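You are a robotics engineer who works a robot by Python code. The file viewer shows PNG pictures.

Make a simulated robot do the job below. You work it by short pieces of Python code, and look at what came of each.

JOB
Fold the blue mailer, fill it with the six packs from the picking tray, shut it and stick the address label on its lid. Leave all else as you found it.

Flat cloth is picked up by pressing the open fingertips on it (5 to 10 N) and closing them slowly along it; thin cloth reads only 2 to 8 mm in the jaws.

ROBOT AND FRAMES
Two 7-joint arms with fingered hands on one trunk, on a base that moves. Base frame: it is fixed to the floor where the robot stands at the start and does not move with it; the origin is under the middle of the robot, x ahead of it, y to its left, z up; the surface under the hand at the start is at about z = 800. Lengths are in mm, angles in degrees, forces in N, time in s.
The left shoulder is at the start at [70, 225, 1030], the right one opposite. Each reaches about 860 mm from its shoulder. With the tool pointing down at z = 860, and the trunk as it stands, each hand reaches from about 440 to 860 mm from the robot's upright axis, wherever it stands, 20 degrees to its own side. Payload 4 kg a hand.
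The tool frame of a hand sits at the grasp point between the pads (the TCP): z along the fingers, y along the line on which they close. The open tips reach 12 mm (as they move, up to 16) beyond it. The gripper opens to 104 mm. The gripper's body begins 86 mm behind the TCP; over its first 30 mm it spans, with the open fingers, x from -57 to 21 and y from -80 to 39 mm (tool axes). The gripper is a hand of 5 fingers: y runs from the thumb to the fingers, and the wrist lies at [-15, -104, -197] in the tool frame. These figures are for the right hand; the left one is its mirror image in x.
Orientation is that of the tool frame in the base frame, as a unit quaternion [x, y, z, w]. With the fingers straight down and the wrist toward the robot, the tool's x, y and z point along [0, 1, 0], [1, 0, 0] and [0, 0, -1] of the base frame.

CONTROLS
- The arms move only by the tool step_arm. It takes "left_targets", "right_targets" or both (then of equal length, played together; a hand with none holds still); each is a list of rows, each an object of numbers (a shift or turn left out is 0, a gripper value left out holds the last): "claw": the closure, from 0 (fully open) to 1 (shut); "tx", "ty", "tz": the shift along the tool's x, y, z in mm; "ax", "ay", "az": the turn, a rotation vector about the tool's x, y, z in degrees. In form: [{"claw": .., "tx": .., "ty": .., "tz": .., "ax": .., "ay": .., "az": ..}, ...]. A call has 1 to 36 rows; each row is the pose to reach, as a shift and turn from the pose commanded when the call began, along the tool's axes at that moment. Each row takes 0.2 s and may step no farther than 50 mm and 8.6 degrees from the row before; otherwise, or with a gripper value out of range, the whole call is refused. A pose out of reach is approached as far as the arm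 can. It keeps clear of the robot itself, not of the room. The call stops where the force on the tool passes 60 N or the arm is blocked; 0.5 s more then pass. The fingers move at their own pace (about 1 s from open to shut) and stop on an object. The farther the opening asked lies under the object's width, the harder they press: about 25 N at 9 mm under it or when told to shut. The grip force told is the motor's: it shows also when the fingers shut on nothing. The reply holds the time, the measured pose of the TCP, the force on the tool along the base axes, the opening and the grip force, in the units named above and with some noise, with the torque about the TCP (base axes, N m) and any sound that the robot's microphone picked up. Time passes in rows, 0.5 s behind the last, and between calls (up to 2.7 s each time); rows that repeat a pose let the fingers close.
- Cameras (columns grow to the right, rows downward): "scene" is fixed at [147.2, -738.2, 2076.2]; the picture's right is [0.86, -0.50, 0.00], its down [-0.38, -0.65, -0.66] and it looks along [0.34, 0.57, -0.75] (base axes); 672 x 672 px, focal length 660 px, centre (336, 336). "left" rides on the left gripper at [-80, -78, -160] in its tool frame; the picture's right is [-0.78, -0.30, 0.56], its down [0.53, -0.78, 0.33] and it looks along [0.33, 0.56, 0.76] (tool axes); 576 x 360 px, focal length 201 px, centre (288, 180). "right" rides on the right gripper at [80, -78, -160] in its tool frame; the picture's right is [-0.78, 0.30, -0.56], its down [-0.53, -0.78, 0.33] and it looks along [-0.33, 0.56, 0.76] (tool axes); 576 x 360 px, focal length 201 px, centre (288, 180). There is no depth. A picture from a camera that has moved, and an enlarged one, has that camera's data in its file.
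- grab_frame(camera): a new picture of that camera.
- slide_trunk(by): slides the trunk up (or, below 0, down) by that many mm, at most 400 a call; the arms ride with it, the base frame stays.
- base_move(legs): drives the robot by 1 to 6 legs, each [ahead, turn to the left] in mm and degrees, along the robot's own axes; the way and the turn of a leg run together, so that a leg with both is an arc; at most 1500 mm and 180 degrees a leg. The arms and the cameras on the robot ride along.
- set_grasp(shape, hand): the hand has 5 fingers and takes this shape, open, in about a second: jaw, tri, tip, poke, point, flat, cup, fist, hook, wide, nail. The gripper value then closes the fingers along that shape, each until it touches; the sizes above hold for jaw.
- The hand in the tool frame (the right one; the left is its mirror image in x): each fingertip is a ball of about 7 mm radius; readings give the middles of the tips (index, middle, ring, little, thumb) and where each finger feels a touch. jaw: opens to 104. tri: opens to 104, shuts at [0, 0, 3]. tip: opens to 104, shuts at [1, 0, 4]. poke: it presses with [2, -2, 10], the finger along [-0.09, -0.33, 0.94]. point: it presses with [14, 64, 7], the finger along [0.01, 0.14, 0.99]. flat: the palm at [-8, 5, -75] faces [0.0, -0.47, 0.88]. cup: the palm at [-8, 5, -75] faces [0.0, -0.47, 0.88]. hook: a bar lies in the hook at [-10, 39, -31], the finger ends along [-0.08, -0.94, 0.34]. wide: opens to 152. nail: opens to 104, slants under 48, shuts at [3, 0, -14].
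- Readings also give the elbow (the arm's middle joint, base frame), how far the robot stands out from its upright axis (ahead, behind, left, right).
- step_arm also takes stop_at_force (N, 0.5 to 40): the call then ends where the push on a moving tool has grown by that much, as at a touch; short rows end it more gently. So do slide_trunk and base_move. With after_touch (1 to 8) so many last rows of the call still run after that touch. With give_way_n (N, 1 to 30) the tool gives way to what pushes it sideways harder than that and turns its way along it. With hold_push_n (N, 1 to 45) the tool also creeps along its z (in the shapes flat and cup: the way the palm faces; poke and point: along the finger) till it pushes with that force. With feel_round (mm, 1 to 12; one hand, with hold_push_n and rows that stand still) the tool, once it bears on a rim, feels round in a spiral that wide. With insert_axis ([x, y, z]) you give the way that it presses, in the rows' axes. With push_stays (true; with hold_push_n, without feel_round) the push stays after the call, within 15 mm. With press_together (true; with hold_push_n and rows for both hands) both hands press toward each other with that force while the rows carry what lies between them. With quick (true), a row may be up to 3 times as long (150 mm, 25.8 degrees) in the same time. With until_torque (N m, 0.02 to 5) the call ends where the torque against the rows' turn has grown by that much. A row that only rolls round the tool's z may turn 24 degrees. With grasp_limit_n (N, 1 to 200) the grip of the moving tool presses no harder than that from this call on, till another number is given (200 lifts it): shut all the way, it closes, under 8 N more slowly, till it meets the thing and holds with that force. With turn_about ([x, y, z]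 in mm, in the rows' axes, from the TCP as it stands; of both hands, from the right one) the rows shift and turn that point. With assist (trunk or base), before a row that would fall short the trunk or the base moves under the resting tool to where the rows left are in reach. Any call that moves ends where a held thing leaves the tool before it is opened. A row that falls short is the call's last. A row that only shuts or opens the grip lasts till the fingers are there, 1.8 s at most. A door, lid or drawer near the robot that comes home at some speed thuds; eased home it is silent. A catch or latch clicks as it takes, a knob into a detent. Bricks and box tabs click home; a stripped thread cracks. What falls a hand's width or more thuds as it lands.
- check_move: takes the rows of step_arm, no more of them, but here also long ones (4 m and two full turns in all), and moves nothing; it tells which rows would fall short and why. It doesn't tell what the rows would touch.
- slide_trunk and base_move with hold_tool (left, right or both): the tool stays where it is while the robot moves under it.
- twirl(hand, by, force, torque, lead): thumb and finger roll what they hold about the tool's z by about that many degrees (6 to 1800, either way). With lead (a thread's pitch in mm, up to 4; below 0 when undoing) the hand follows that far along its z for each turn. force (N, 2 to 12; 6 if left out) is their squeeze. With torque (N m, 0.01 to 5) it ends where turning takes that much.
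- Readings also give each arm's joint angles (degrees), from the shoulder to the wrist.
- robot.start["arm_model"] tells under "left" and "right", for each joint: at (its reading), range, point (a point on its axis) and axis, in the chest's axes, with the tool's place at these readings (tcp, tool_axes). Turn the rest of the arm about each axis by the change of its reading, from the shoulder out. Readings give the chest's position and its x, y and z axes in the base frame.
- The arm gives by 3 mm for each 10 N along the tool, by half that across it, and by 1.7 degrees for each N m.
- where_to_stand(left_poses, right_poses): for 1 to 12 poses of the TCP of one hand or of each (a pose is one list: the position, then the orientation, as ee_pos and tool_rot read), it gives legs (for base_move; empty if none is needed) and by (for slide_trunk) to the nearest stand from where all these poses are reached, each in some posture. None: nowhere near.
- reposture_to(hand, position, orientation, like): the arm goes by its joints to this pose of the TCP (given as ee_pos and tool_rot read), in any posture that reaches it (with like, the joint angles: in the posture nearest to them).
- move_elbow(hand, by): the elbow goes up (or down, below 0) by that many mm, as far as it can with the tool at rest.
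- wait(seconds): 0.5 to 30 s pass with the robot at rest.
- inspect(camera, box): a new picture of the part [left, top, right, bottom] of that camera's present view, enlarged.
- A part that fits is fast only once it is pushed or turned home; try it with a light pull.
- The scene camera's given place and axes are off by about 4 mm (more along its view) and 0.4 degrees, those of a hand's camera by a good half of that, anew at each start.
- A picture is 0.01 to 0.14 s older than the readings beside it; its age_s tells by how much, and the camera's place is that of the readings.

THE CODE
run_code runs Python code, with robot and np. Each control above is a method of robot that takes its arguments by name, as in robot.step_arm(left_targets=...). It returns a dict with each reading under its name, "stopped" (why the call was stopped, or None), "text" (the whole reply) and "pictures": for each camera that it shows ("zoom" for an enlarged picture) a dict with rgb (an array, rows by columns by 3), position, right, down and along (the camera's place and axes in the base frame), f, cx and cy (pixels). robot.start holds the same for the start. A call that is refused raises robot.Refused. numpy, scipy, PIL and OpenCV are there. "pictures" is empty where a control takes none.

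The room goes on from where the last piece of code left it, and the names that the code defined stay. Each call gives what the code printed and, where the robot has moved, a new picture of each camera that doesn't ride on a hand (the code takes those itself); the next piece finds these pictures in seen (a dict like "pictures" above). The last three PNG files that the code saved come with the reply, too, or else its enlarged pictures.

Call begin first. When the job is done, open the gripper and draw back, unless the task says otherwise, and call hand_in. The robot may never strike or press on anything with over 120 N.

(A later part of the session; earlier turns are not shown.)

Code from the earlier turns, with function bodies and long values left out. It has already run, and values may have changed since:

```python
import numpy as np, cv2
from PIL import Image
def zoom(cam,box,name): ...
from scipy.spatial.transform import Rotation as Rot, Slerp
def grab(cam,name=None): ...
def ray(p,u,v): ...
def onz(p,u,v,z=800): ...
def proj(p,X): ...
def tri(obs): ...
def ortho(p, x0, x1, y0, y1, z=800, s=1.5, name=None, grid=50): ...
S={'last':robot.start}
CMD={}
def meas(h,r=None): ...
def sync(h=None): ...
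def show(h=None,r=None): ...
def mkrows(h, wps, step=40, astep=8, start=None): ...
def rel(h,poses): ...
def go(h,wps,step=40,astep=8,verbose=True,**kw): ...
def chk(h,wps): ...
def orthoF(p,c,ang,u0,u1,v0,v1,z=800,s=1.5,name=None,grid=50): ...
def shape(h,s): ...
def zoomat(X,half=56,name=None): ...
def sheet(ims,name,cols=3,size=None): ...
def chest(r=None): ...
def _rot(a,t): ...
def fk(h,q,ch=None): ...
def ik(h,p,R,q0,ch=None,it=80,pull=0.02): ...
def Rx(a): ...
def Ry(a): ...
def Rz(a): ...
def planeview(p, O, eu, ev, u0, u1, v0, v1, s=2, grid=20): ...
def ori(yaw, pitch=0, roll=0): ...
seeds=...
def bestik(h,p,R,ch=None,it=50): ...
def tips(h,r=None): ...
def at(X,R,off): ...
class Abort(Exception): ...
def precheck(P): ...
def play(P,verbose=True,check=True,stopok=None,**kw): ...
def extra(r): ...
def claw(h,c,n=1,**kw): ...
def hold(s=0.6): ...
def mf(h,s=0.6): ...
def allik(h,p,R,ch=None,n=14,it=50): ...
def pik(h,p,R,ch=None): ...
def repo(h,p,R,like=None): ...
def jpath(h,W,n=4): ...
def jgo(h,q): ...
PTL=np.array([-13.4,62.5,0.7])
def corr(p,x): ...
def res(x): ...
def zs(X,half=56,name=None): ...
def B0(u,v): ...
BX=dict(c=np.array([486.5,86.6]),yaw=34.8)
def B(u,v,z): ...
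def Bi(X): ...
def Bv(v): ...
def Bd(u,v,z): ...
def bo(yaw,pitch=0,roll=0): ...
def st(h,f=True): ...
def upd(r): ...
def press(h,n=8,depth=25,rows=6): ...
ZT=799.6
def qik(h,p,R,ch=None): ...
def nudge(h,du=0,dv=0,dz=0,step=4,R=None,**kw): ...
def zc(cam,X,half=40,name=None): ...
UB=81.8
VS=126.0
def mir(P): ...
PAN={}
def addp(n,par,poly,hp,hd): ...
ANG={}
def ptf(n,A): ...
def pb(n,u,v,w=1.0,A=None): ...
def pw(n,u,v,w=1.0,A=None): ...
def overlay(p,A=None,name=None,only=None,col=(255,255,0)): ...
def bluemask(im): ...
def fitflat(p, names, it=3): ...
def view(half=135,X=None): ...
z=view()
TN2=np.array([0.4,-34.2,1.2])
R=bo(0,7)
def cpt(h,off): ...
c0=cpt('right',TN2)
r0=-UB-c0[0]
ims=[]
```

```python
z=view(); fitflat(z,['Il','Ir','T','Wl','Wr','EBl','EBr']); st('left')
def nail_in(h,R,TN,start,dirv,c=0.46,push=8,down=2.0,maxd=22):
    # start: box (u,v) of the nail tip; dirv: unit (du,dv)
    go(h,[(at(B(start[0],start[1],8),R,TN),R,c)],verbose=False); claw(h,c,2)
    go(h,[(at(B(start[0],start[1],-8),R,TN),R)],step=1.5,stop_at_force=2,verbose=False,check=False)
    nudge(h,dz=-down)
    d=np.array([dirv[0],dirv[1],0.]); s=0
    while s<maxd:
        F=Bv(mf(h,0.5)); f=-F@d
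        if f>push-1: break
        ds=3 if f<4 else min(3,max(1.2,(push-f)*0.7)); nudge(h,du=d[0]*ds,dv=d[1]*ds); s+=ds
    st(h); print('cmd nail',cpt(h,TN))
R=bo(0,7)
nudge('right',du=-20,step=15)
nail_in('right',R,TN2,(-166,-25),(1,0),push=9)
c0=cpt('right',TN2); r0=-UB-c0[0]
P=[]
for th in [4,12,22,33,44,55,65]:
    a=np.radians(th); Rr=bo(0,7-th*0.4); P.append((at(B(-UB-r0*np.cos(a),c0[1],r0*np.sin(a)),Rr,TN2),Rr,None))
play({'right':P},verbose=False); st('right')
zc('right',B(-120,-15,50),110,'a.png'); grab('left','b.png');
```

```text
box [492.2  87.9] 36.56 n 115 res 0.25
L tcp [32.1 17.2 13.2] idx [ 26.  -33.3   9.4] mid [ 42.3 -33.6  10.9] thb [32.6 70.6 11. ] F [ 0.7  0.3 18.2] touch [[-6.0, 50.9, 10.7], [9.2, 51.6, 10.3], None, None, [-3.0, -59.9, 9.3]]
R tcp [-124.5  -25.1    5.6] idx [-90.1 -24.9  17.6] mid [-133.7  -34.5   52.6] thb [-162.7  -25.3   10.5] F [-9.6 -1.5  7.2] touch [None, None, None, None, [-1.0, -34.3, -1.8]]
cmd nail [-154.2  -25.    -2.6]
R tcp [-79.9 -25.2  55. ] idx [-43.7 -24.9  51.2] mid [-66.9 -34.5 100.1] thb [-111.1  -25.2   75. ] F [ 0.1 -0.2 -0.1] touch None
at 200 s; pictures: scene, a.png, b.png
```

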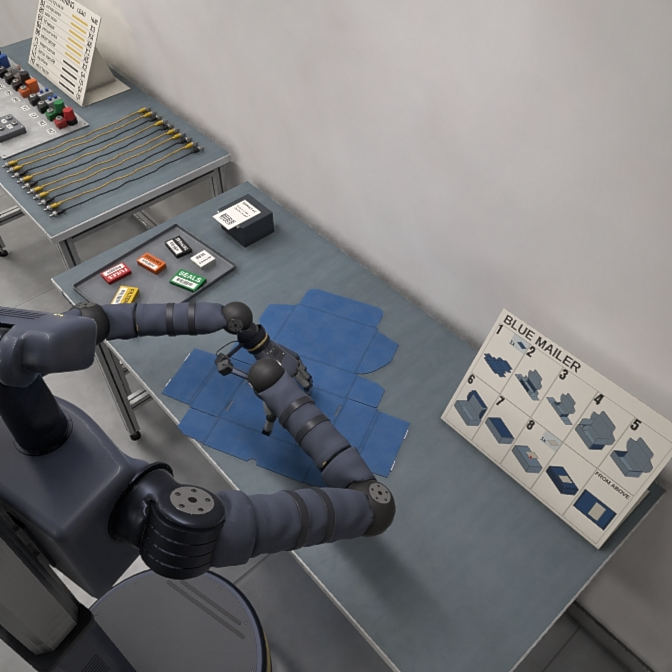

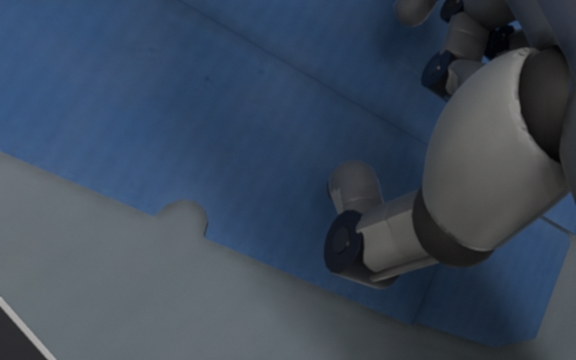

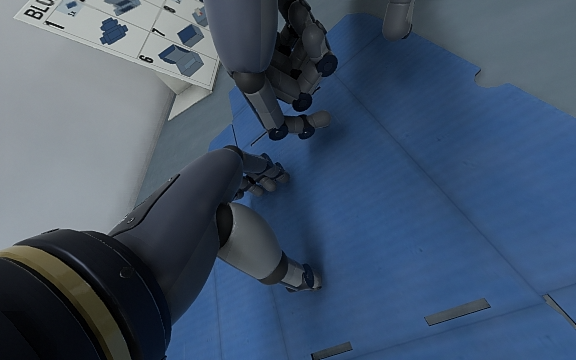

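```python
go('right',[(B(-60,-150,80),bo(0,0)),([600,-330,930],ori(20,10))],verbose=False)
z=zs([330,60,800],170); fitflat(z,['Il','Ir','F','EFr','EBl','EBr'])
orthoF(z,(0,0),11.4,220,420,-350,350,z=ZT,s=1.8,name='a.png',grid=20);
```

```text
box [491.9  87.9] 36.57 n 69 res 0.21
at 203 s; pictures: scene, a.png
```

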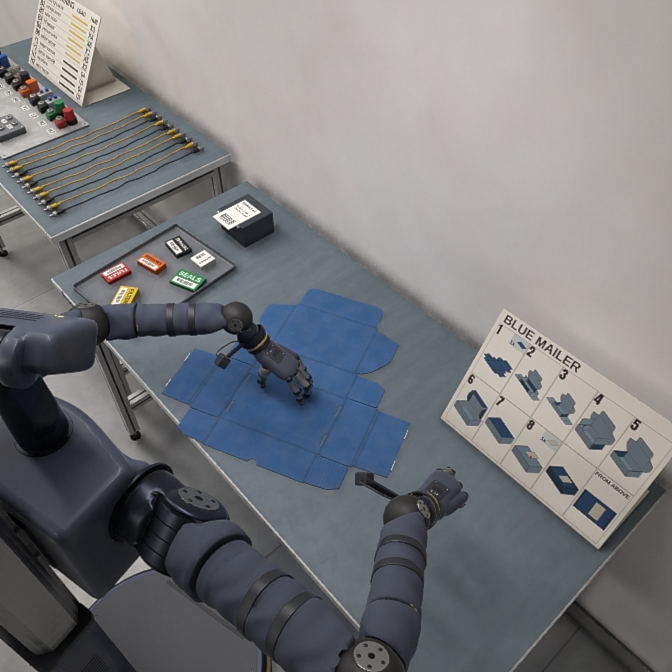

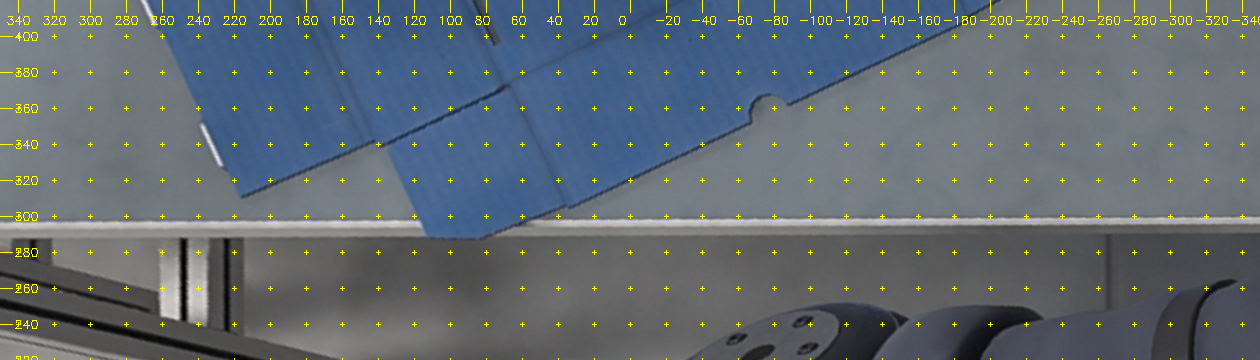

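```python
TY=11.65;TD=295.
def T2(a,b): return Rz(TY).apply([a+TD,b,0])[:2]
def Ti(c): x=Rz(-TY).apply([c[0],c[1],0]); return np.array([x[0]-TD,x[1]])
def drag(h,c1,yaw1,n=10,f=10,**kw):
    sync(h); p0,R0=CMD[h]; c0=np.r_[BX['c'],0]; c1=np.r_[c1,0]; dy=yaw1-BX['yaw']; P=[(p0,R0,None)]*2
    for t in np.linspace(0,1,n+1)[1:]:
        Rr=Rz(dy*t); P.append((c0+(c1-c0)*t+Rr.apply(p0-c0),Rr*R0,None))
    P+= [P[-1]]*2
    r=play({h:P},hold_push_n=f,push_stays=True,verbose=False,**kw); BX['c']=c1[:2]; BX['yaw']=yaw1; return r
drag('left',T2(124,-13),TY,n=14,f=11); st('left')
z=view(140); fitflat(z,['Il','Ir','T','Wl','Wr','EBl','EBr']); print(Ti(BX['c'])); overlay(z,name='a.png');
```

```text
L tcp [33.6 19.2 13.2] idx [ 27.6 -31.3   9.5] mid [ 46.2 -32.8  10.8] thb [35.9 71.7 10.6] F [ 4.6  0.4 11.3] touch [None, [9.3, 53.6, 11.2], None, None, [0.1, -58.5, 9.3]]
box [407.3  56.9] 8.46 n 6 res 0.74
[115.4 -26.6]
at 207 s; pictures: scene, a.png
```

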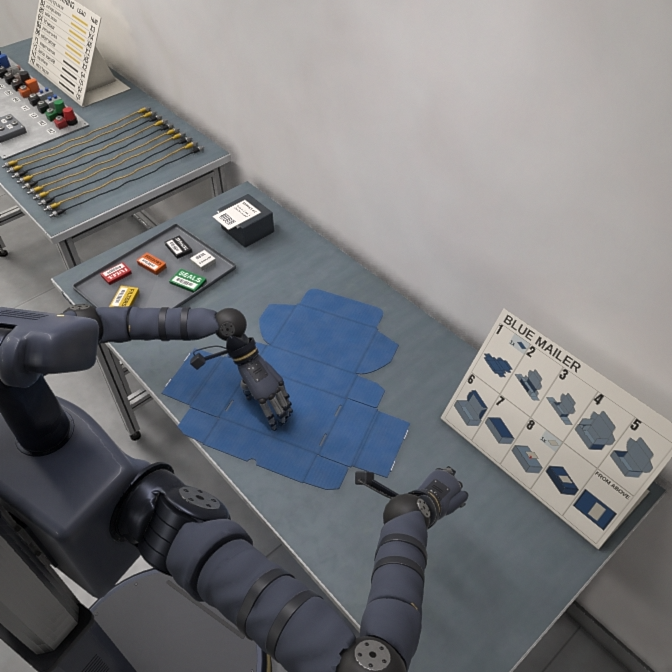

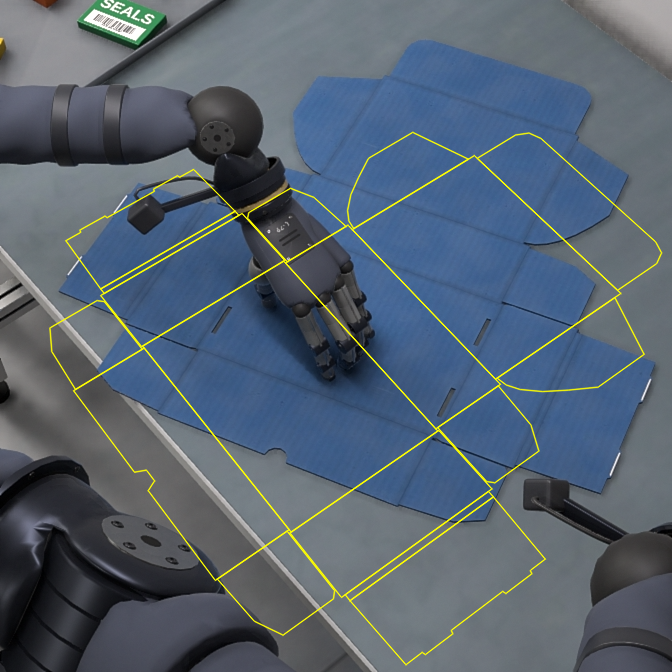

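```python
BX['c']=np.array([491.9,87.9]); BX['yaw']=36.57
sync('left'); go('left',[(CMD['left'][0]+[0,0,50],None)],verbose=False)
shape('left','point')
z=view(140); fitflat(z,['Il','Ir','T','Wl','Wr','EBl','EBr','F','EFr'])
def pivot(c1,yaw1):
    Rm=Rz(yaw1-BX['yaw']).as_matrix()[:2,:2]
    return np.linalg.solve(np.eye(2)-Rm,np.array(c1)-Rm@BX['c'])
PV=pivot(T2(124,-13),TY); print(PV,Bi(np.r_[PV,ZT]))
Rl=ori(-10,5)
go('left',[(at(np.r_[PV,ZT+60],Rl,PTL),Rl),(at(np.r_[PV,ZT+18],Rl,PTL),Rl)],verbose=False)
press('left',8)
IN=np.array([0.1,28.5,-2.0])  # index nail tip, claw .5
R=bo(0,-7)
go('right',[(at(B(90,-250,50),R,IN),R,0.5),(at(B(90,-250,10),R,IN),R,0.5)],verbose=False)
go('right',[(CMD['right'][0]-[0,0,20],None)],step=1.5,stop_at_force=2,verbose=False); st('right')
zc('right',B(80,-250,0),90,'a.png');
```

```text
!! off left [-2.2 -1.4 -4.7] 1.2
box [491.9  87.9] 36.56 n 134 res 0.25
[416.3 258.5] [ 40.9 182.1   0. ]
  !! off left [-1.4 -1.1 -4.9] 1.3
L tcp [  3.9 236.6   1.7] idx [ 35.7 181.5   7.9] mid [  1.9 252.3  59.1] thb [ 10.1 202.6  31.1] F [-1.3  2.3  7.3] touch [[-15.3, 62.3, 4.4], None, None, None, None]
R tcp [  58.5 -251.6    1.9] idx [  93.1 -251.5    8.5] mid [  60.9 -261.2   48.5] thb [  26.1 -251.9   18.2] F [0.5 0.3 0.2] touch [[3.3, 31.2, -3.1], None, None, None, None]
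at 222 s; pictures: scene, a.png
```

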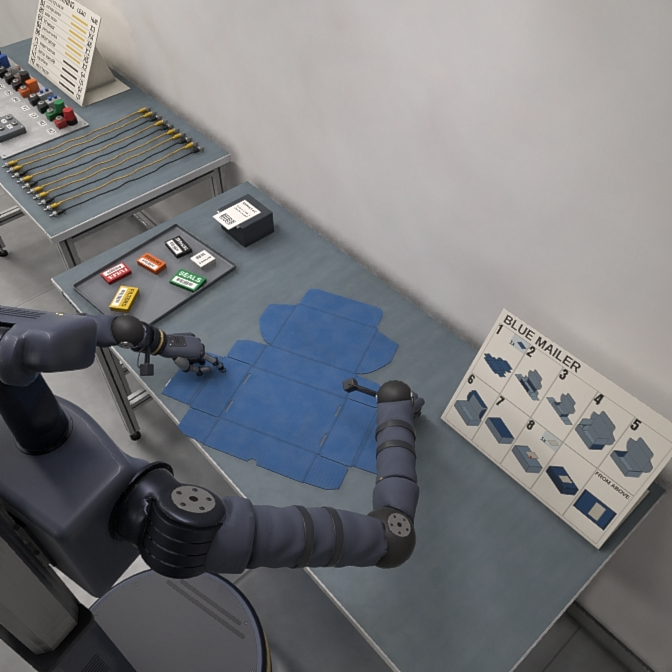

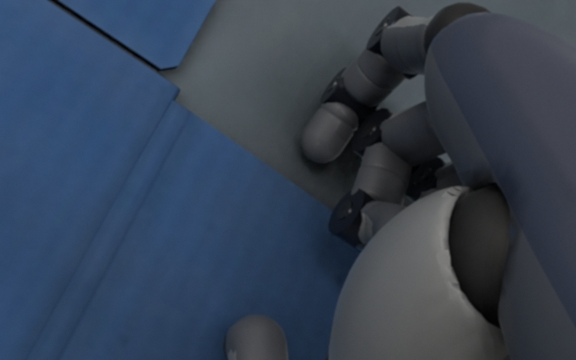

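```python
def swing(h,PV,dy,n=10,f=3):
    sync(h); p0,R0=CMD[h]; c=np.r_[PV,0]; P=[(p0,R0,None)]*2
    for t in np.linspace(0,1,n+1)[1:]:
        Rr=Rz(dy*t); P.append((c+Rr.apply(p0-c),Rr*R0,None))
    return play({h:P},hold_push_n=f,verbose=False)
def turnbox(PV,dy):
    BX['c']=PV+Rz(dy).apply(np.r_[BX['c']-PV,0])[:2]; BX['yaw']+=dy
PV=tips('left')[0][:2]
swing('right',PV,-20,n=16); turnbox(PV,-18.6); st('right')
z=view(150); fitflat(z,['Il','Ir','T','Wl','Wr','EBl','EBr']); print(Ti(BX['c'])); overlay(z,name='a.png');
```

```text
R tcp [  49.1 -253.1    1.9] idx [  83.6 -253.9    8.7] mid [  50.9 -262.5   48.5] thb [  16.5 -252.5   18. ] F [ 1.  -0.4  2.4] touch [[-0.5, 28.5, -4.9], None, None, None, None]
box [435.   73.7] 18.07 n 92 res 0.25
[145.9 -15.6]
at 226 s; pictures: scene, a.png
```

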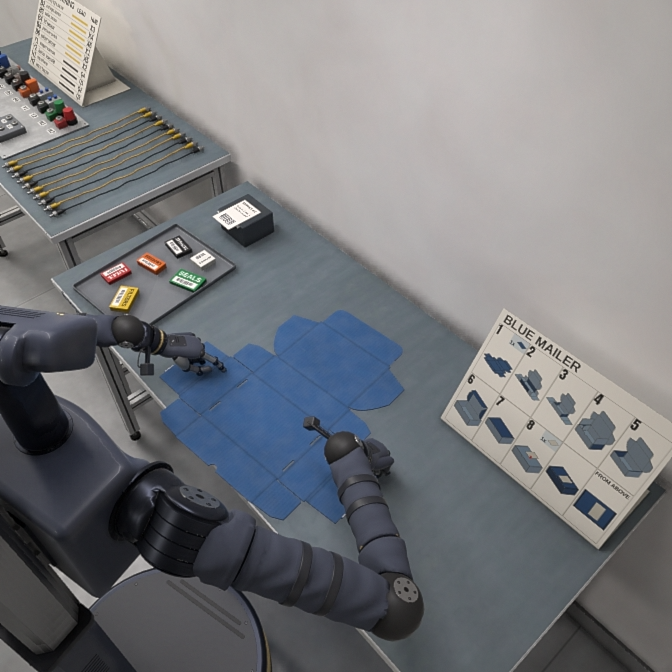

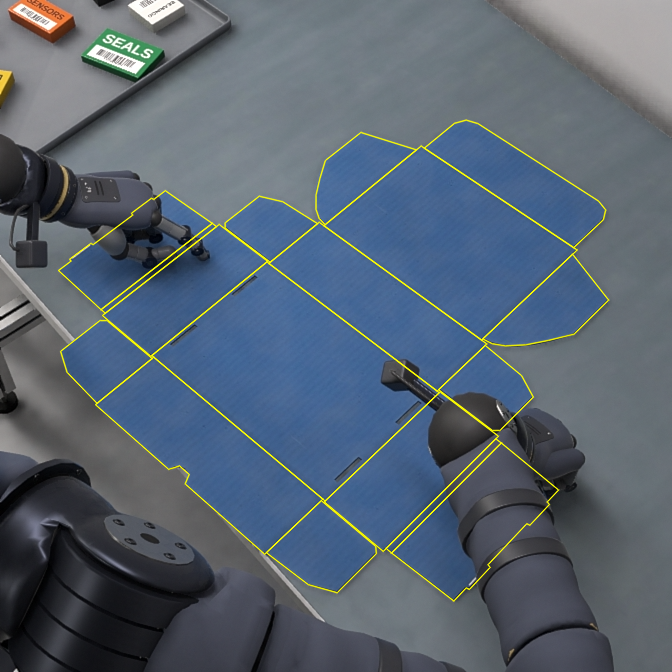

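```python
swing('right',PV,-6.4,n=6); turnbox(PV,-6.4)
sync(); nudge('right',du=4,dz=15,step=10); sync('right')
go('right',[(CMD['right'][0]+[30,-30,90],None)],verbose=False)
go('left',[(CMD['left'][0]+[0,0,100],None)],verbose=False); sync()
z=view(150); fitflat(z,['Il','Ir','T','Wl','Wr','EBl','EBr']); print(Ti(BX['c']))
def rob(): 
    x=S['last']['robot x, y, heading']; return np.array(x[:2]),x[2]
def drive_to(a,b,yaw=TY):
    c,h=rob(); t=T2(a,b); d=t-c; L=np.linalg.norm(d); ang=np.degrees(np.arctan2(d[1],d[0]))
    def wrap(x): return (x+180)%360-180
    if abs(wrap(ang-yaw))>90: ang=wrap(ang+180); L=-L
    legs=[[0,float(wrap(ang-h))],[float(L),0],[0,float(wrap(yaw-ang))]]; return legs
print(Ti(rob()[0]),drive_to(-450,-20)); show()
```

```text
!! off left [ 0.8 -1.  -5.1] 1.4
box [413.6  73.7] 11.72 n 98 res 0.23
[125.  -11.3]
[-308.4 -106.1] [[0, -45.94528781729838], [-165.714140750901, 0], [0, 31.295287817298373]]
L p [357.7 281.1 897.9] F [-0.3  0.2  0. ] w 96.1 g 0.1 J [48, 63, -60, 121, 57, -53, 21]
R p [ 546.2 -197.5  906.4] F [-1.1  0.4 -0.2] w 52.2 g 0.1 J [42, 74, -52, 128, 48, -79, 69]
at 231 s; pictures: scene, 343_zoom.png
```

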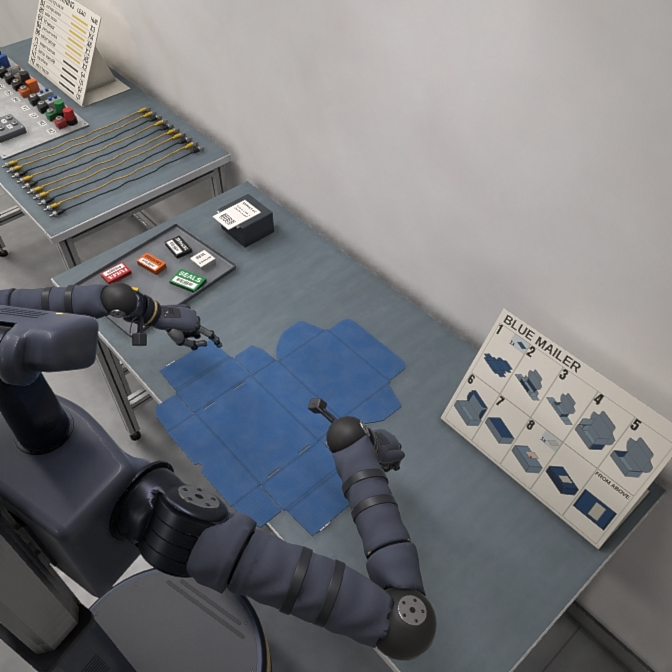

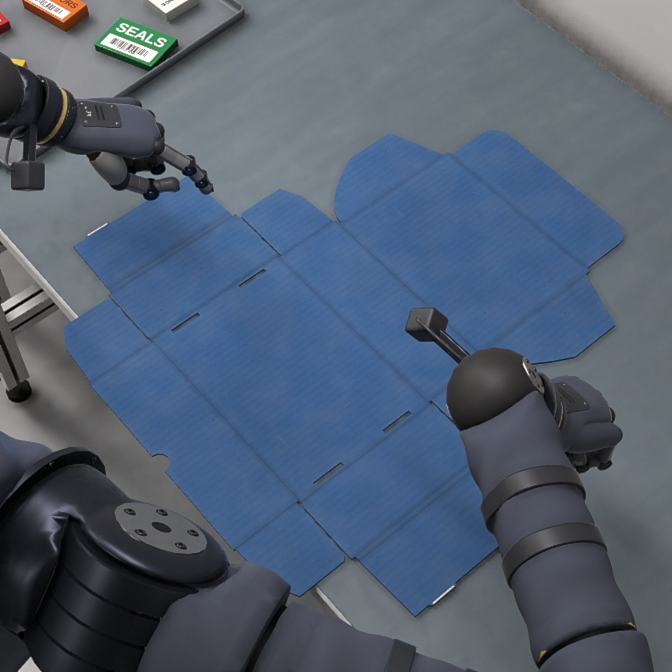

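```python
TH=np.array([0.8,-31.1,-14.1])
def chat(a,b,H,yaw=TY): return (np.r_[T2(a,b),H],Rz(yaw).as_matrix())
def study(poses,stands):
    for s_ in stands:
        ch=chat(*s_); o=[]
        for h,p,R in poses:
            b=None
            for sd in seeds[h][:3]:
                q,e,m,pts=ik(h,np.array(p,float),R,sd,ch,it=40)
                if q[5]>5: continue
                sc=m if e<3 else -e
                if b is None or sc>b: b=sc
            o.append(int(b) if b is not None else None)
        print(s_,o)
Rh=bo(0,25)
poses=[('right',at(B(-175,-50,-14),Rh,TH),Rh),('right',at(B(-175,-50,40),Rh,TH),Rh),('right',at(B(-40,-50,60),Rh,TH),Rh),('right',at(B(-119,-50,116),Rh,TH),Rh),('right',at(B(-41,-50,197),Rh,TH),Rh),('left',B(30,60,13),bo(-90)),('left',B(120,50,13),bo(-90)),('left',B(120,50,13),bo(-70))]
study(poses,[(-450,-20,1186),(-450,-20,1080),(-480,-20,1100),(-450,40,1100),(-430,40,1100)])
```

```text
(-450, -20, 1186) [26, 18, 36, 17, 24, 44, -26, 25]
(-450, -20, 1080) [11, 6, 26, 11, 23, 48, -6, 37]
(-480, -20, 1100) [18, 12, 32, 16, 26, 43, -38, 5]
(-450, 40, 1100) [8, 2, 23, 6, 20, 41, -17, 28]
(-430, 40, 1100) [5, -13, 20, 2, 16, 44, 16, 33]
at 231 s; pictures: none, as the robot has not moved
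```

```python
go('left',[(CMD['left'][0]+[0,0,40],None)],verbose=False); go('right',[(CMD['right'][0]+[0,0,40],None)],verbose=False)
r=upd(robot.base_move(legs=drive_to(-450,-20))); sync(); print(r['stopped'],Ti(rob()[0]),rob()[1])
r=upd(robot.slide_trunk(by=float(1160-S['last']['chest position'][2]))); sync()
shape('left','jaw')
go('left',[(B(30,60,100),bo(-90),0.55),(B(30,60,25),bo(-90),0.55)],verbose=False); sync('left')
press('left',12)
go('right',[(at(B(-185,-60,60),Rh,TH),Rh,0.55),(at(B(-185,-50,-13),Rh,TH),Rh,0.55)],verbose=False); claw('right',0.55,2)
st('right')
grab('right','a.png'); grab('left','b.png');
```

```text
None [-453.3  -19.7] 12.3
L tcp [30.4 58.7 15.5] idx [24.4 28.9 12.1] mid [41.  28.8 11.3] thb [31.1 89.5 12.6] F [-0.1  0.6 13.7] touch [[-10.0, 32.0, 11.8], [6.7, 29.8, 12.1], None, None, [-4.0, -34.7, 12.0]]
R tcp [-150.3  -49.1   -9.2] idx [-129.1  -48.1   15.8] mid [-173.4  -58.4   31.4] thb [-184.8  -47.3   -9. ] F [-0.4 -0.  -0.2] touch None
at 250 s; pictures: scene, a.png, b.png
```

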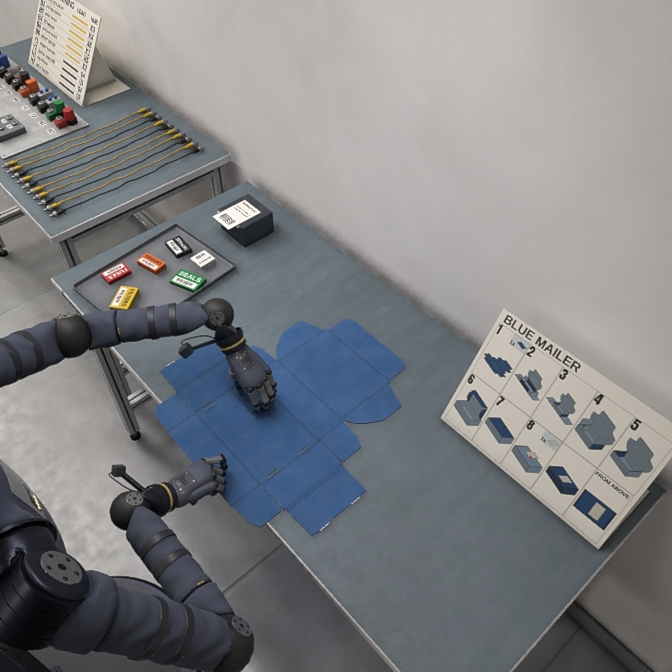

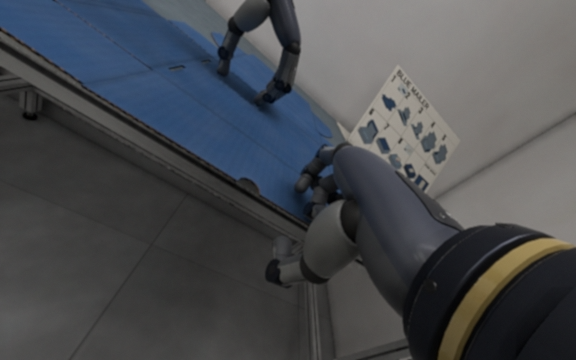

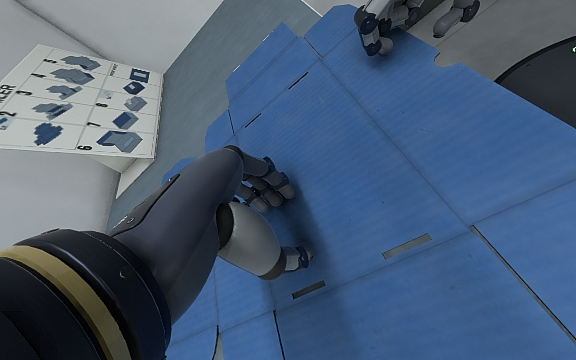

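```python
sync('right'); Rh=bo(0,30)
go('right',[(at(B(-180,-50,-14),Rh,TH),Rh),(at(B(-149,-50,-14),Rh,TH),Rh)],step=12,verbose=False); st('right')
def arcF(th,rc=67,v=-50,off=8.5,hu=-UB):
    a=np.radians(th); return B(hu-rc*np.cos(a)-off*np.sin(a),v,1+rc*np.sin(a)-off*np.cos(a))
def arcgo(h,f,ths,R,off,**kw):
    return play({h:[(at(f(t),R,off),R,None) for t in ths]},verbose=False,**kw)
prev=-4
for th in [3,8,15,25,35,50]:
    arcgo('right',arcF,np.linspace(prev,th,3)[1:],Rh,TH,check=False); prev=th
    F=Bv(mf('right',1.0)); T=Bi(tips('right')[4]); a=np.radians(th)
    print(th,T,'F',np.round(F,2).tolist(),'normal',round(-(F[0]*np.sin(a)+F[2]*np.cos(a)),2),S['last'].get('right_touch'))
grab('left','a.png'); z=view(110,B(0,0,30)); overlay(z,{'F':50},'b.png');
```

```text
R tcp [-115.7  -53.4  -13.4] idx [-96.7 -52.5  13.3] mid [-142.1  -62.8   25. ] thb [-150.1  -51.6  -16.2] F [-0.  -0.2 -0.3] touch None
3 [-150.8  -50.9   -7.2] F [0.03, -0.29, -0.68] normal 0.68 None
8 [-150.8  -52.3   -0.3] F [-0.34, 0.45, -1.67] normal 1.7 [None, None, None, None, [1.1, -28.0, -20.0]]
15 [-150.3  -52.9    6.1] F [-0.64, 0.48, -2.63] normal 2.7 [None, None, None, None, [0.7, -27.3, -20.6]]
25 [-147.1  -51.9   19.4] F [-1.64, -0.67, -3.44] normal 3.81 [None, None, None, None, [1.0, -25.9, -19.3]]
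  !! off right [-0.9 -2.3 -5.2] 0.3
35 [-143.2  -52.7   28.1] F [-2.69, -1.93, -3.7] normal 4.57 [None, None, None, None, [1.0, -27.3, -17.4]]
  !! off right [-0.9 -3.8 -4.1] 0.4
50 [-133.4  -52.7   43.5] F [-4.55, -2.69, -3.02] normal 5.43 [None, None, None, None, [1.2, -26.8, -16.7]]
at 263 s; pictures: scene, a.png, b.png
```

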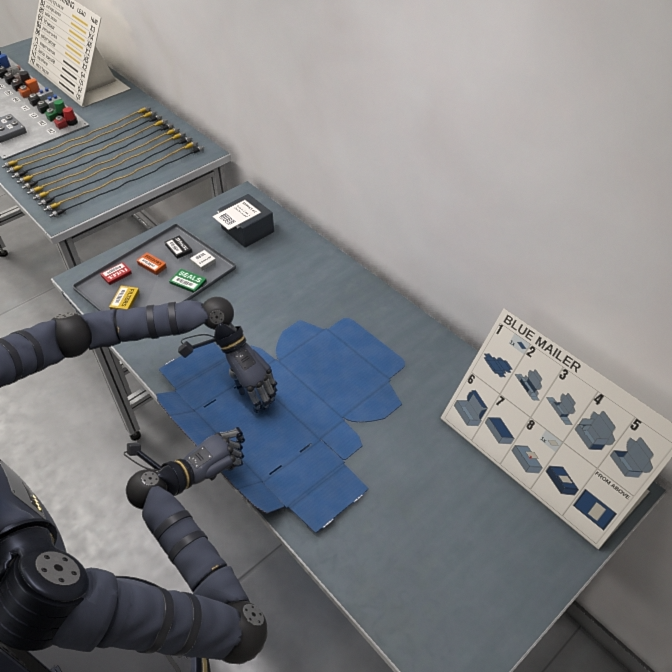

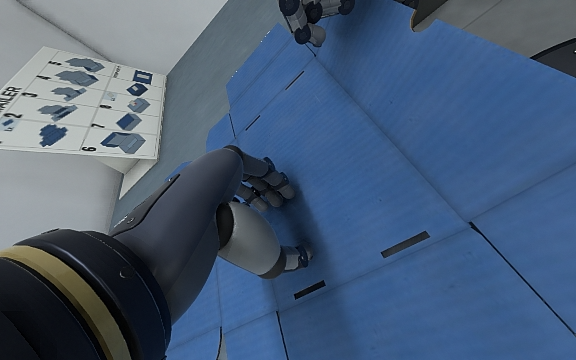

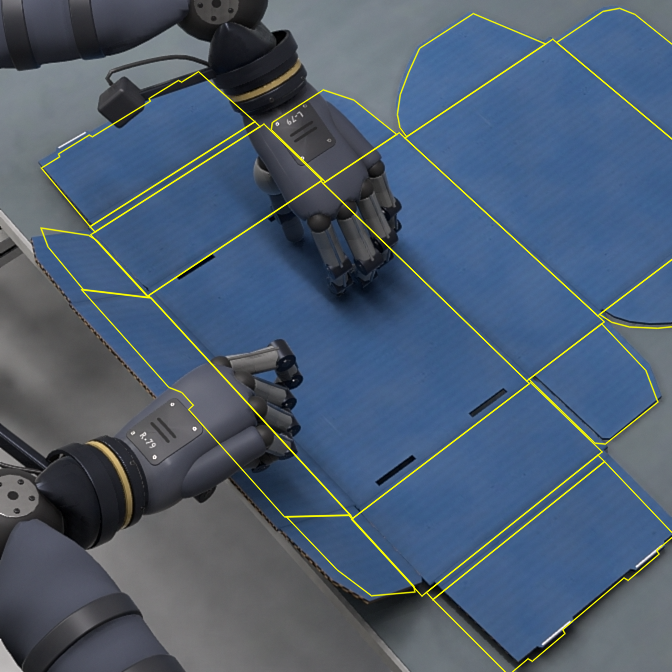

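```python
st('left')
prev=50
for th in [35,25,15,8,0]:
    arcgo('right',arcF,np.linspace(prev,th,3)[1:],Rh,TH,check=False); prev=th
    F=Bv(mf('right',1.0)); T=Bi(tips('right')[4]); a=np.radians(th)
    print(th,T,'F',np.round(F,2).tolist(),'normal',round(-(F[0]*np.sin(a)+F[2]*np.cos(a)),2),S['last'].get('right_touch'))
z=view(140,B(60,0,30)); fitflat(z,['Il','Ir','T','Wl','Wr','EBl','EBr']); overlay(z,{'F':0},'b.png'); grab('right','a.png');
```

```text
L tcp [30.5 58.9 19.7] idx [24.5 27.7 16.1] mid [41.8 29.4 15.8] thb [30.9 89.7 16.8] F [ 2.4  0.3 12.8] touch [[-9.2, 31.9, 12.4], None, None, None, [-3.8, -34.7, 11.8]]
35 [-141.5  -52.7   30. ] F [0.22, 0.51, -3.34] normal 2.61 [None, None, None, None, [1.1, -26.0, -17.4]]
25 [-147.2  -54.5   18.7] F [0.01, -0.05, -1.77] normal 1.6 [None, None, None, None, [0.9, -25.5, -18.8]]
15 [-149.4  -52.7    6.5] F [-0.25, 0.05, -0.11] normal 0.17 None
8 [-150.6  -52.1   -0.6] F [-0.18, 0.19, 0.11] normal -0.08 None
0 [-151.   -51.5  -10.5] F [0.03, 0.32, 0.57] normal -0.57 [None, [-10.6, -2.2, -24.3], None, None, None]
box [415.4  73.2] 12.31 n 99 res 0.25
at 273 s; pictures: scene, b.png, a.png
```

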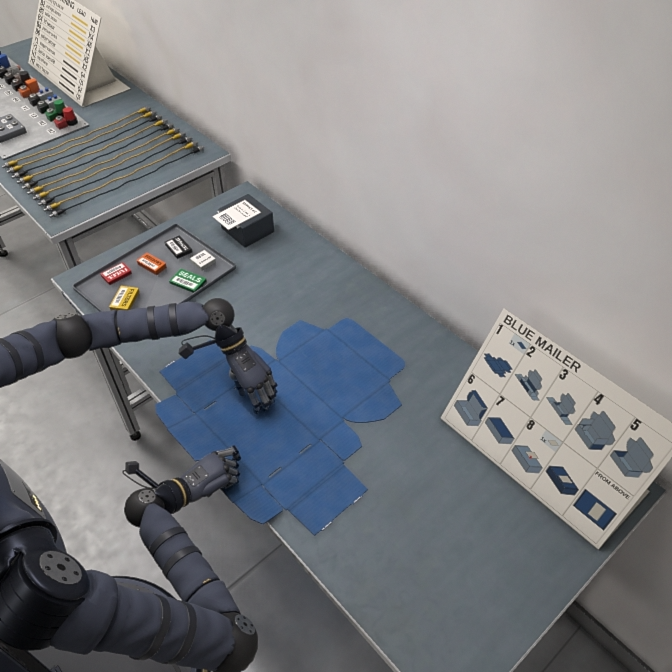

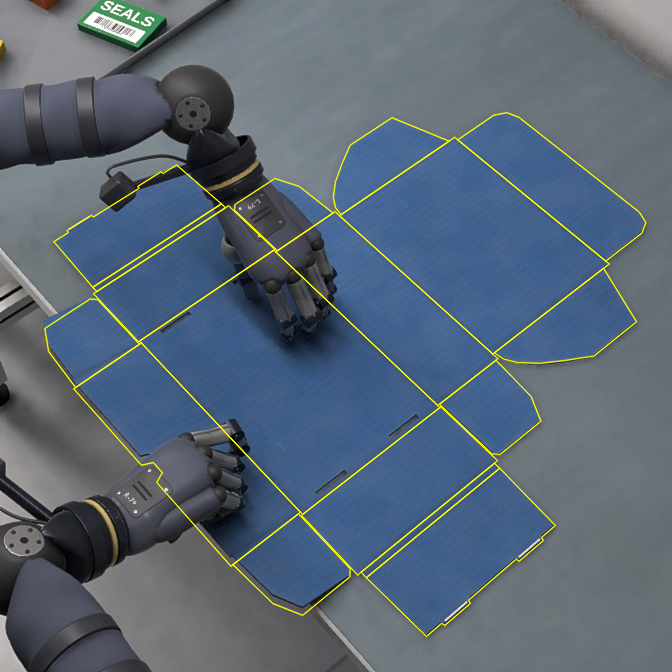

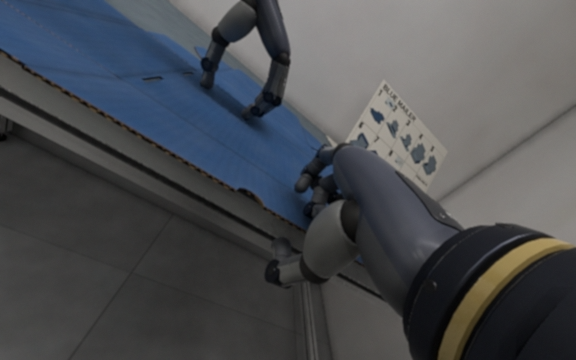

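```python
ANG['F']=14
MCP=[(5,32,-77),(-10,35,-75),(-27,30,-78),(-42,22,-83)]
CURL=[None,[(-10,31,-30),(-9,2,-31),(-9,-4,-47)],[(-26,25,-36),(-25,-2,-39),(-25,-7.5,-55)],[(-40,17,-47),(-38,-3,-46),(-37,-8,-62)]]
HM={
('jaw',0):[[(5,50,-33),(5,56,-9),(5.3,57.7,2.9)],[(-10,63,-41),(-10,63,-13),(-10.7,59.8,3.4)],[(-27,55,-40),(-28,59,-14),(-28,59.2,0.7)],[(-43,44,-52),(-43,53,-33),(-43.6,56.6,-19)],[(2,-42,-52),(0,-52,-16),(0.3,-59.3,2.2)]],
('jaw',0.6):[[(5,45,-31),(5,40,-7),(5.7,27.7,4.2)],[(-10,52,-35),(-10,41,-8),(-11,27.8,3.7)],[(-27,42,-37),(-28,37,-12),(-27.5,29.2,-0.3)],[(-43,26,-46),(-43,28,-26),(-43,29.6,-11.8)],[(2,-37,-52),(0,-35,-15),(0.9,-28.5,3.5)]],
('jaw',1):[[(5,23,-32),(6,16,-7),(6.5,5,4.2)],[(-10,35,-30),(-10,18,-8),(-10,5,3)],[(-27,26,-34),(-27,16,-10),(-27.3,5,1.4)],[(-42,10,-47),(-42,7,-26),(-42,5,-12)],[(2,-30,-50),(0,-9,-16),(-1,-5,2)]],
('nail',0.55):[[(2,60,-41),(1,49,-18),(0.2,31,-14.2)]]+CURL[1:]+[[(2,-46,-54),(1,-51,-21),(0.8,-31.1,-14.1)]],
('nail',1):[[(4,40,-31),(4,22,-13),(4,5,-13.6)]]+CURL[1:]+[[(2,-45,-54),(1,-27,-19),(1.5,-6,-15)]],
('tip',0):[[(3,48,-33),(1,54,-9),(0.3,55.8,3)]]+CURL[1:]+[[(2,-42,-52),(0,-52,-16),(0.5,-57,2)]],
('tip',1):[[(4,23,-32),(2,16,-7),(1,5,4)]]+CURL[1:]+[[(2,-30,-50),(0,-9,-16),(0,-5,3)]],
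('poke',0):[[(4,23,-32),(3,14,-8),(2,1.4,3.2)]]+CURL[1:]+[[(8,-38,-52),(10,-13,-23),(8,0,-39)]],
('point',0):[[(9,50,-33),(12,57,-9),(13.4,62.5,0.7)]]+CURL[1:]+[[(14,-16,-48),(17,15,-24),(18,31,-27)]],
('flat',0):[[(9,65,-48),(11,84,-33),(12.7,96.6,-24.5)],[(-10,72,-47),(-11,92,-31),(-11.3,106,-19.9)],[(-30,63,-47),(-32,82,-30),(-33.5,94.8,-19.8)],[(-48,50,-58),(-52,65,-45),(-54.8,75.9,-36)],[(28,15,-68),(36,40,-55),(40,55.6,-47.3)]],
('hook',0):[[(6,62,-45),(7,54,-23),(7.4,34.6,-16.1)],[(-10,68,-40),(-10,59,-16),(-10.6,41.1,-7.8)],[(-27,60,-46),(-28,51,-23),(-27.8,33.1,-15.6)],[(-46,45,-55),(-48,39,-36),(-48.9,24,-29.4)],[(30,15,-64),(42,35,-52),(49,49,-42)]],
('wide',0):[[(5,68,-48),(6,81,-27),(6,84,-12)],[(-10,74,-57),(-11,84,-30),(-11,84,-11)],[(-27,66,-52),(-27,79,-30),(-26,82,-14)],[(-44,52,-62),(-45,68,-48),(-46,75,-34)],[(4,-40,-53),(6,-62,-21),(8,-84,-10)]]}
def handpts(h,sh,c=0):
    ks=sorted(k[1] for k in HM if k[0]==sh)
    F=np.array([HM[sh,k] for k in ks],float)
    F=F[0] if len(ks)==1 else np.apply_along_axis(lambda y:np.interp(c,ks,y),0,F)
    P=[];Rr=[];N=[]
    def cap(a,b,r,n,k=4):
        for t in np.linspace(0,1,k): P.append(np.array(a,float)*(1-t)+np.array(b,float)*t);Rr.append(r);N.append(n)
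    for i,n in enumerate(['idx','mid','ring','lit']):
        cap(MCP[i],F[i][0],8.5,n+'P',5);cap(F[i][0],F[i][1],7.5,n+'M');cap(F[i][1],F[i][2],7.5,n+'D',3)
        cap((MCP[i][0]*0.7-5,-50,-120),MCP[i],14,'palm',7)
    cap((5,-21,-98),F[4][0],14,'thenar');cap(F[4][0],F[4][1],9,'thbP');cap(F[4][1],F[4][2],8,'thbD',3)
    cap((-15,-104,-197),(-15,-76,-160),44,'wrist',3); cap((80,-80,-165),(20,-95,-185),22,'cam',1); cap((70,-85,-172),(20,-95,-185),10,'camarm',4)
    P=np.array(P)
    if h=='left': P[:,0]*=-1
    return P,np.array(Rr),N
def pdist(n,Xb,A):
    R_,t=ptf(n,A); L=(Xb-t)@R_; poly=PAN[n]['poly'].astype(np.float32)
    d=np.array([max(0,-cv2.pointPolygonTest(poly,(float(a),float(b)),True)) for a,b in L[:,:2]])
    return np.hypot(d,L[:,2]-1)-1
def clear(h,p,R,sh,c=0,A=None,thr=12,arm=False,pr=True):
    A=dict(ANG,**(A or {})); P,Rr,N=handpts(h,sh,c); X=p+R.apply(P)
    if arm:
        q,e,m,pts=ik(h,p,R,S['last'][h+'_joint angles'],it=25,pull=0)
        X=np.vstack([X,[pts[5]+(pts[3]-pts[5])*t for t in np.linspace(0,1,9)]]);Rr=np.r_[Rr,[43]*9];N=N+['forearm']*9
    Xb=Bi(X); o=[]
    for n in PAN:
        d=pdist(n,Xb,A)-Rr; i=d.argmin()
        if d[i]<thr: o.append((n,N[i],round(float(d[i]),1)))
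    d=Xb[:,2]-Rr; i=d.argmin()
    if d[i]<thr: o.append(('table',N[i],round(float(d[i]),1)))
    if pr: print(o)
    return o
def hh(pl_,Rl_,shl,cl,pr_,Rr_,shr,cr):
    P,r1,N=handpts('left',shl,cl);Q,r2,M=handpts('right',shr,cr)
    D=np.linalg.norm((pl_+Rl_.apply(P))[:,None]-(pr_+Rr_.apply(Q))[None],axis=2)-r1[:,None]-r2[None]
    i,j=np.unravel_index(D.argmin(),D.shape); return round(float(D[i,j]),1),N[i],M[j]
for roll in [0,10,-10]:
    Rl=bo(-75,0,roll); print(roll,Bi(B(105,90,13)+Rl.apply([-80,-78,-160])),Bi(B(105,90,13)+Rl.apply([15,-104,-197])),qik('left',B(105,90,13),Rl))
```

```text
0 [  7.5 144.6 173. ] [ 92.6 194.3 210. ] ([66, 12, -57, 35, 88, -68, -65], np.float64(0.0))
10 [-18.1 137.8 156.7] [ 59.3 185.4 209.6] ([62, 19, -60, 53, 82, -59, -58], np.float64(0.0))
-10 [ 35.5 152.1 184.5] [125.4 203.1 204.4] ([70, 6, -56, 20, 92, -75, -69], np.float64(18.2))
at 273 s; pictures: none, as the robot has not moved
```

```python
def rotabout(p,R,O,axis,deg):
    Q=Rot.from_rotvec(np.array(axis)*np.radians(deg)); return O+Q.apply(p-O),Q*R
def arcBase(th,v=30):
    r_=227; a=np.radians(th+6.3); b=np.radians(th+22)
    return B(UB-r_*np.cos(a)-8.5*np.sin(b),v,1+r_*np.sin(a)-8.5*np.cos(b))
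Rl=bo(-80); pL=B(106,80,13); print(qik('left',pL,Rl))
for th in [0,20,40,50,56]:
    p,R_=rotabout(pL,Rl,B(UB,0,1),Bd(0,1,0),-th)
    print(th,end=' '); clear('left',p,R_,'jaw',0.7,{'B':th,'F':22},thr=25)
    pr_=at(arcBase(th),Rh,TH); print('   ',hh(pL,Rl,'jaw',0.7,pr_,Rh,'nail',0.55),qik('right',pr_,Rh),end=' ')
    p,R_=rotabout(pr_,Rh,B(UB,0,1),Bd(0,1,0),-th); clear('right',p,R_,'nail',0.55,{'B':th,'F':22},thr=10)
q,e,m,pts=ik('left',pL,Rl,S['last']['left_joint angles'],pull=0); print(Bi(pts[3]),Bi(pts[5]))
```

```text
([69, 7, -56, 26, 89, -70, -74], np.float64(0.0))
0 [('base', 'thbD', 12.7), ('B', 'idxD', -0.7), ('L', 'litD', 16.3), ('EBl', 'thbD', 13.6), ('Sl', 'thbD', 22.5), ('table', 'idxD', 1.3)]
    (143.8, 'cam', 'idxP') ([22, 11, -70, 112, -38, -85, 68], np.float64(0.0)) [('F', 'thbD', -0.4), ('table', 'thbP', 5.1)]
20 [('base', 'thbD', 12.7), ('B', 'idxD', -0.7), ('L', 'litD', 16.3), ('EBl', 'thbD', 13.6), ('Sl', 'thbD', 22.7), ('table', 'thbD', 8.1)]
    (107.1, 'cam', 'idxP') ([29, 8, -65, 118, -31, -93, 59], np.float64(0.0)) [('F', 'thbD', -0.4), ('table', 'thbP', -1.8)]
40 [('base', 'thbD', 12.7), ('B', 'idxD', -0.7), ('L', 'litD', 16.3), ('EBl', 'thbD', 13.6), ('Sl', 'thbD', 22.9), ('table', 'thbD', 12.6)]
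    (92.3, 'cam', 'idxM') ([45, 8, -64, 116, -17, -99, 61], np.float64(0.0)) [('F', 'thbD', -0.4), ('table', 'wrist', -32.0)]
50 [('base', 'thbD', 12.7), ('B', 'idxD', -0.7), ('L', 'litD', 16.3), ('EBl', 'thbD', 13.6), ('Sl', 'thbD', 23.0), ('table', 'thbD', 13.9)]
    (93.9, 'cam', 'idxD') ([54, 9, -65, 112, -8, -98, 64], np.float64(0.0)) [('F', 'thbD', -0.4), ('table', 'wrist', -66.1)]
56 [('base', 'thbD', 12.7), ('F', 'cam', 15.0), ('B', 'idxD', -0.7), ('L', 'litD', 16.3), ('EFl', 'cam', 8.1), ('EBl', 'thbD', 13.6), ('Sl', 'thbD', 23.1), ('table', 'thbD', 14.4)]
    (95.5, 'cam', 'thbD') ([58, 10, -65, 109, -4, -96, 65], np.float64(0.0)) [('F', 'thbD', -0.4), ('table', 'wrist', -86.1)]
[-197.7  249.   258.1] [102.6 185.5 210.2]
at 273 s; pictures: none, as the robot has not moved
```

```python
sync(); nudge('right',du=-32,dz=3,step=12); sync('right')
nudge('left',dz=20,step=10); sync('left')
go('left',[(B(106,80,32),Rl,0.7),(B(106,80,24),Rl,0.7)],verbose=False); sync('left')
press('left',20)
print(Bi(S['last']['left_elbow']), S['last']['chest position'])
def forearm_clear(h,A,Q=None):
    p,R=meas(h); w=p+R.apply([15 if h=='left' else -15,-104,-197]); e=np.array(S['last'][h+'_elbow'])
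    X=np.array([w+(e-w)*t for t in np.linspace(0,1,14)])
    if Q: X=np.array([rotabout(x,R,*Q)[0] for x in X])
    return sorted([(round(float(pdist(n,Bi(X),A).min()-45)),n) for n in PAN])[:3]
for th in [35,42,48,54]: print(th,forearm_clear('left',{'B':th,'F':22},(B(UB,0,1),Bd(0,1,0),-th)))
```

```text
!! off left [-0.7  1.3 -7.7] 0.2
L tcp [106.3  80.5  14.9] idx [104.5  56.9  11.1] mid [122.5  59.7  11.3] thb [102.3 104.9  11.1] F [-2.2  1.7 21.4] touch [[-9.8, 23.7, 12.1], None, None, None, [-4.0, -27.1, 11.9]]
[-197.9  244.4  260.7] [-153.9, -52.8, 1161.4]
35 [(52, 'EFl'), (81, 'F'), (95, 'Sl')]
42 [(30, 'EFl'), (65, 'F'), (77, 'Sl')]
48 [(12, 'EFl'), (53, 'F'), (63, 'Sl')]
54 [(-3, 'EFl'), (43, 'F'), (51, 'Sl')]
at 280 s; pictures: scene
```

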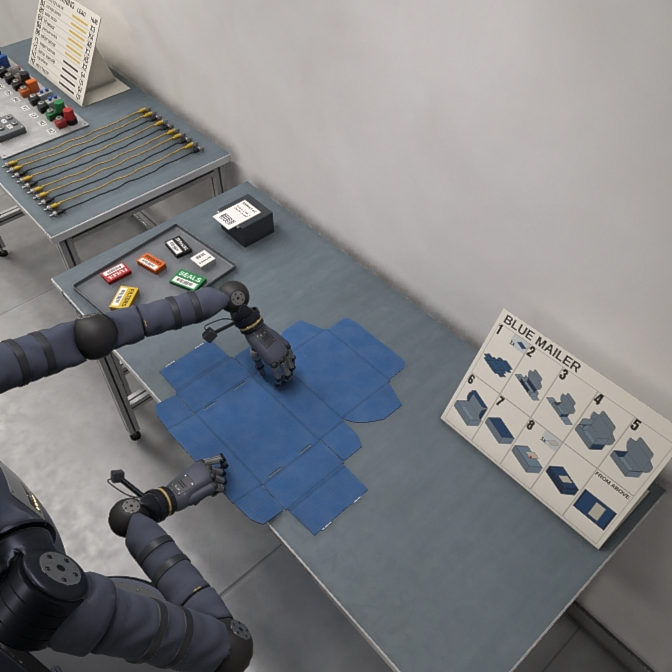

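```python
go('right',[(at(B(-182,35,2),Rh,TH),Rh)],verbose=False); sync('right')
go('right',[(at(B(-148,35,2),Rh,TH),Rh)],step=12,verbose=False); st('right')
fB=lambda t:arcBase(t,35)
prev=-2
for th in [10,25,38,46]:
    arcgo('right',fB,np.linspace(prev,th,5)[1:],Rh,TH); prev=th
    F=Bv(mf('right',0.6)); T=Bi(tips('right')[4]); 
    print(th,T,'F',np.round(F,2).tolist(),S['last'].get('right_touch'),'L',Bv(S['last']['left_mean force']),Bi(meas('left')[0]))
view(140,B(60,0,80)); grab('right','a.png');
```

```text
R tcp [-115.    33.6    5.6] idx [-96.   34.4  32.3] mid [-141.5   24.3   44. ] thb [-149.2   35.3    2. ] F [-0.1 -0.3  0.1] touch None
10 [-142.    34.1   58.4] F [0.1, 0.18, -1.16] [None, None, None, None, [1.8, -24.8, -16.8]] L [-1.3  2.  20.1] [106.4  80.2  14.6]
25 [-119.5   35.   114. ] F [-0.42, -0.16, -1.35] [None, None, None, None, [0.7, -25.4, -15.7]] L [-0.   2.  19.9] [106.8  80.5  14.4]
38 [-88.6  34.4 156.7] F [-0.58, 0.05, -1.55] [None, None, None, None, [0.5, -24.1, -14.9]] L [ 0.6  0.8 19.1] [107.6  79.9  15. ]
46 [-65.6  35.9 177.6] F [-1.33, 0.04, -1.24] [None, None, None, None, [2.3, -24.7, -14.2]] L [ 0.6  0.9 19.4] [107.6  80.   15.1]
at 291 s; pictures: scene, a.png
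```

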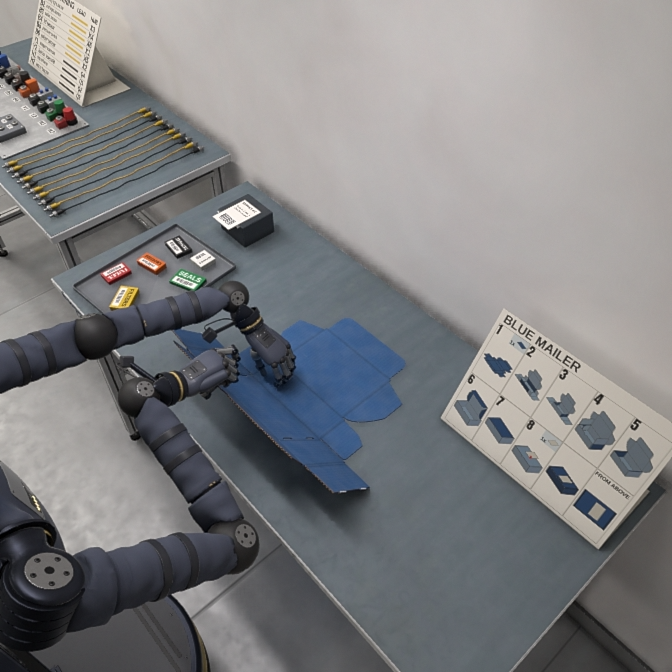

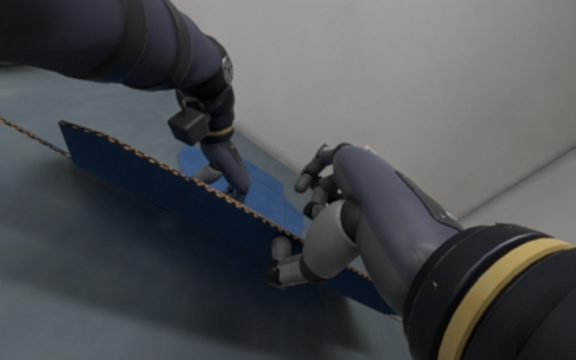

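```python
for th in [52,35,22,12]:
    arcgo('right',fB,np.linspace(prev,th,5)[1:],Rh,TH); prev=th
    F=Bv(mf('right',0.6)); T=Bi(tips('right')[4]); 
    print(th,T,'F',np.round(F,2).tolist(),S['last'].get('right_touch'),'L',Bv(S['last']['left_mean force']),Bi(meas('left')[0]))
    if th<40 and np.linalg.norm(F)<0.3: break
z=view(140,B(60,0,50)); fitflat(z,['T','Wl','Wr','EBr']); overlay(z,name='a.png'); grab('right','b.png');
```

```text
52 [-44.7  33.6 192.7] F [-1.12, 0.06, -0.92] [None, None, None, None, [-0.3, -25.0, -11.9]] L [ 0.8  1.2 19.8] [107.7  79.9  15.2]
35 [-96.4  33.6 146.8] F [-0.14, 0.24, 0.02] [None, None, None, None, [1.4, -23.9, -14.4]] L [-0.3  0.7 19.6] [107.4  79.9  15. ]
box [416.3  72.9] 12.48 n 64 res 0.24
at 295 s; pictures: scene, a.png, b.png
```

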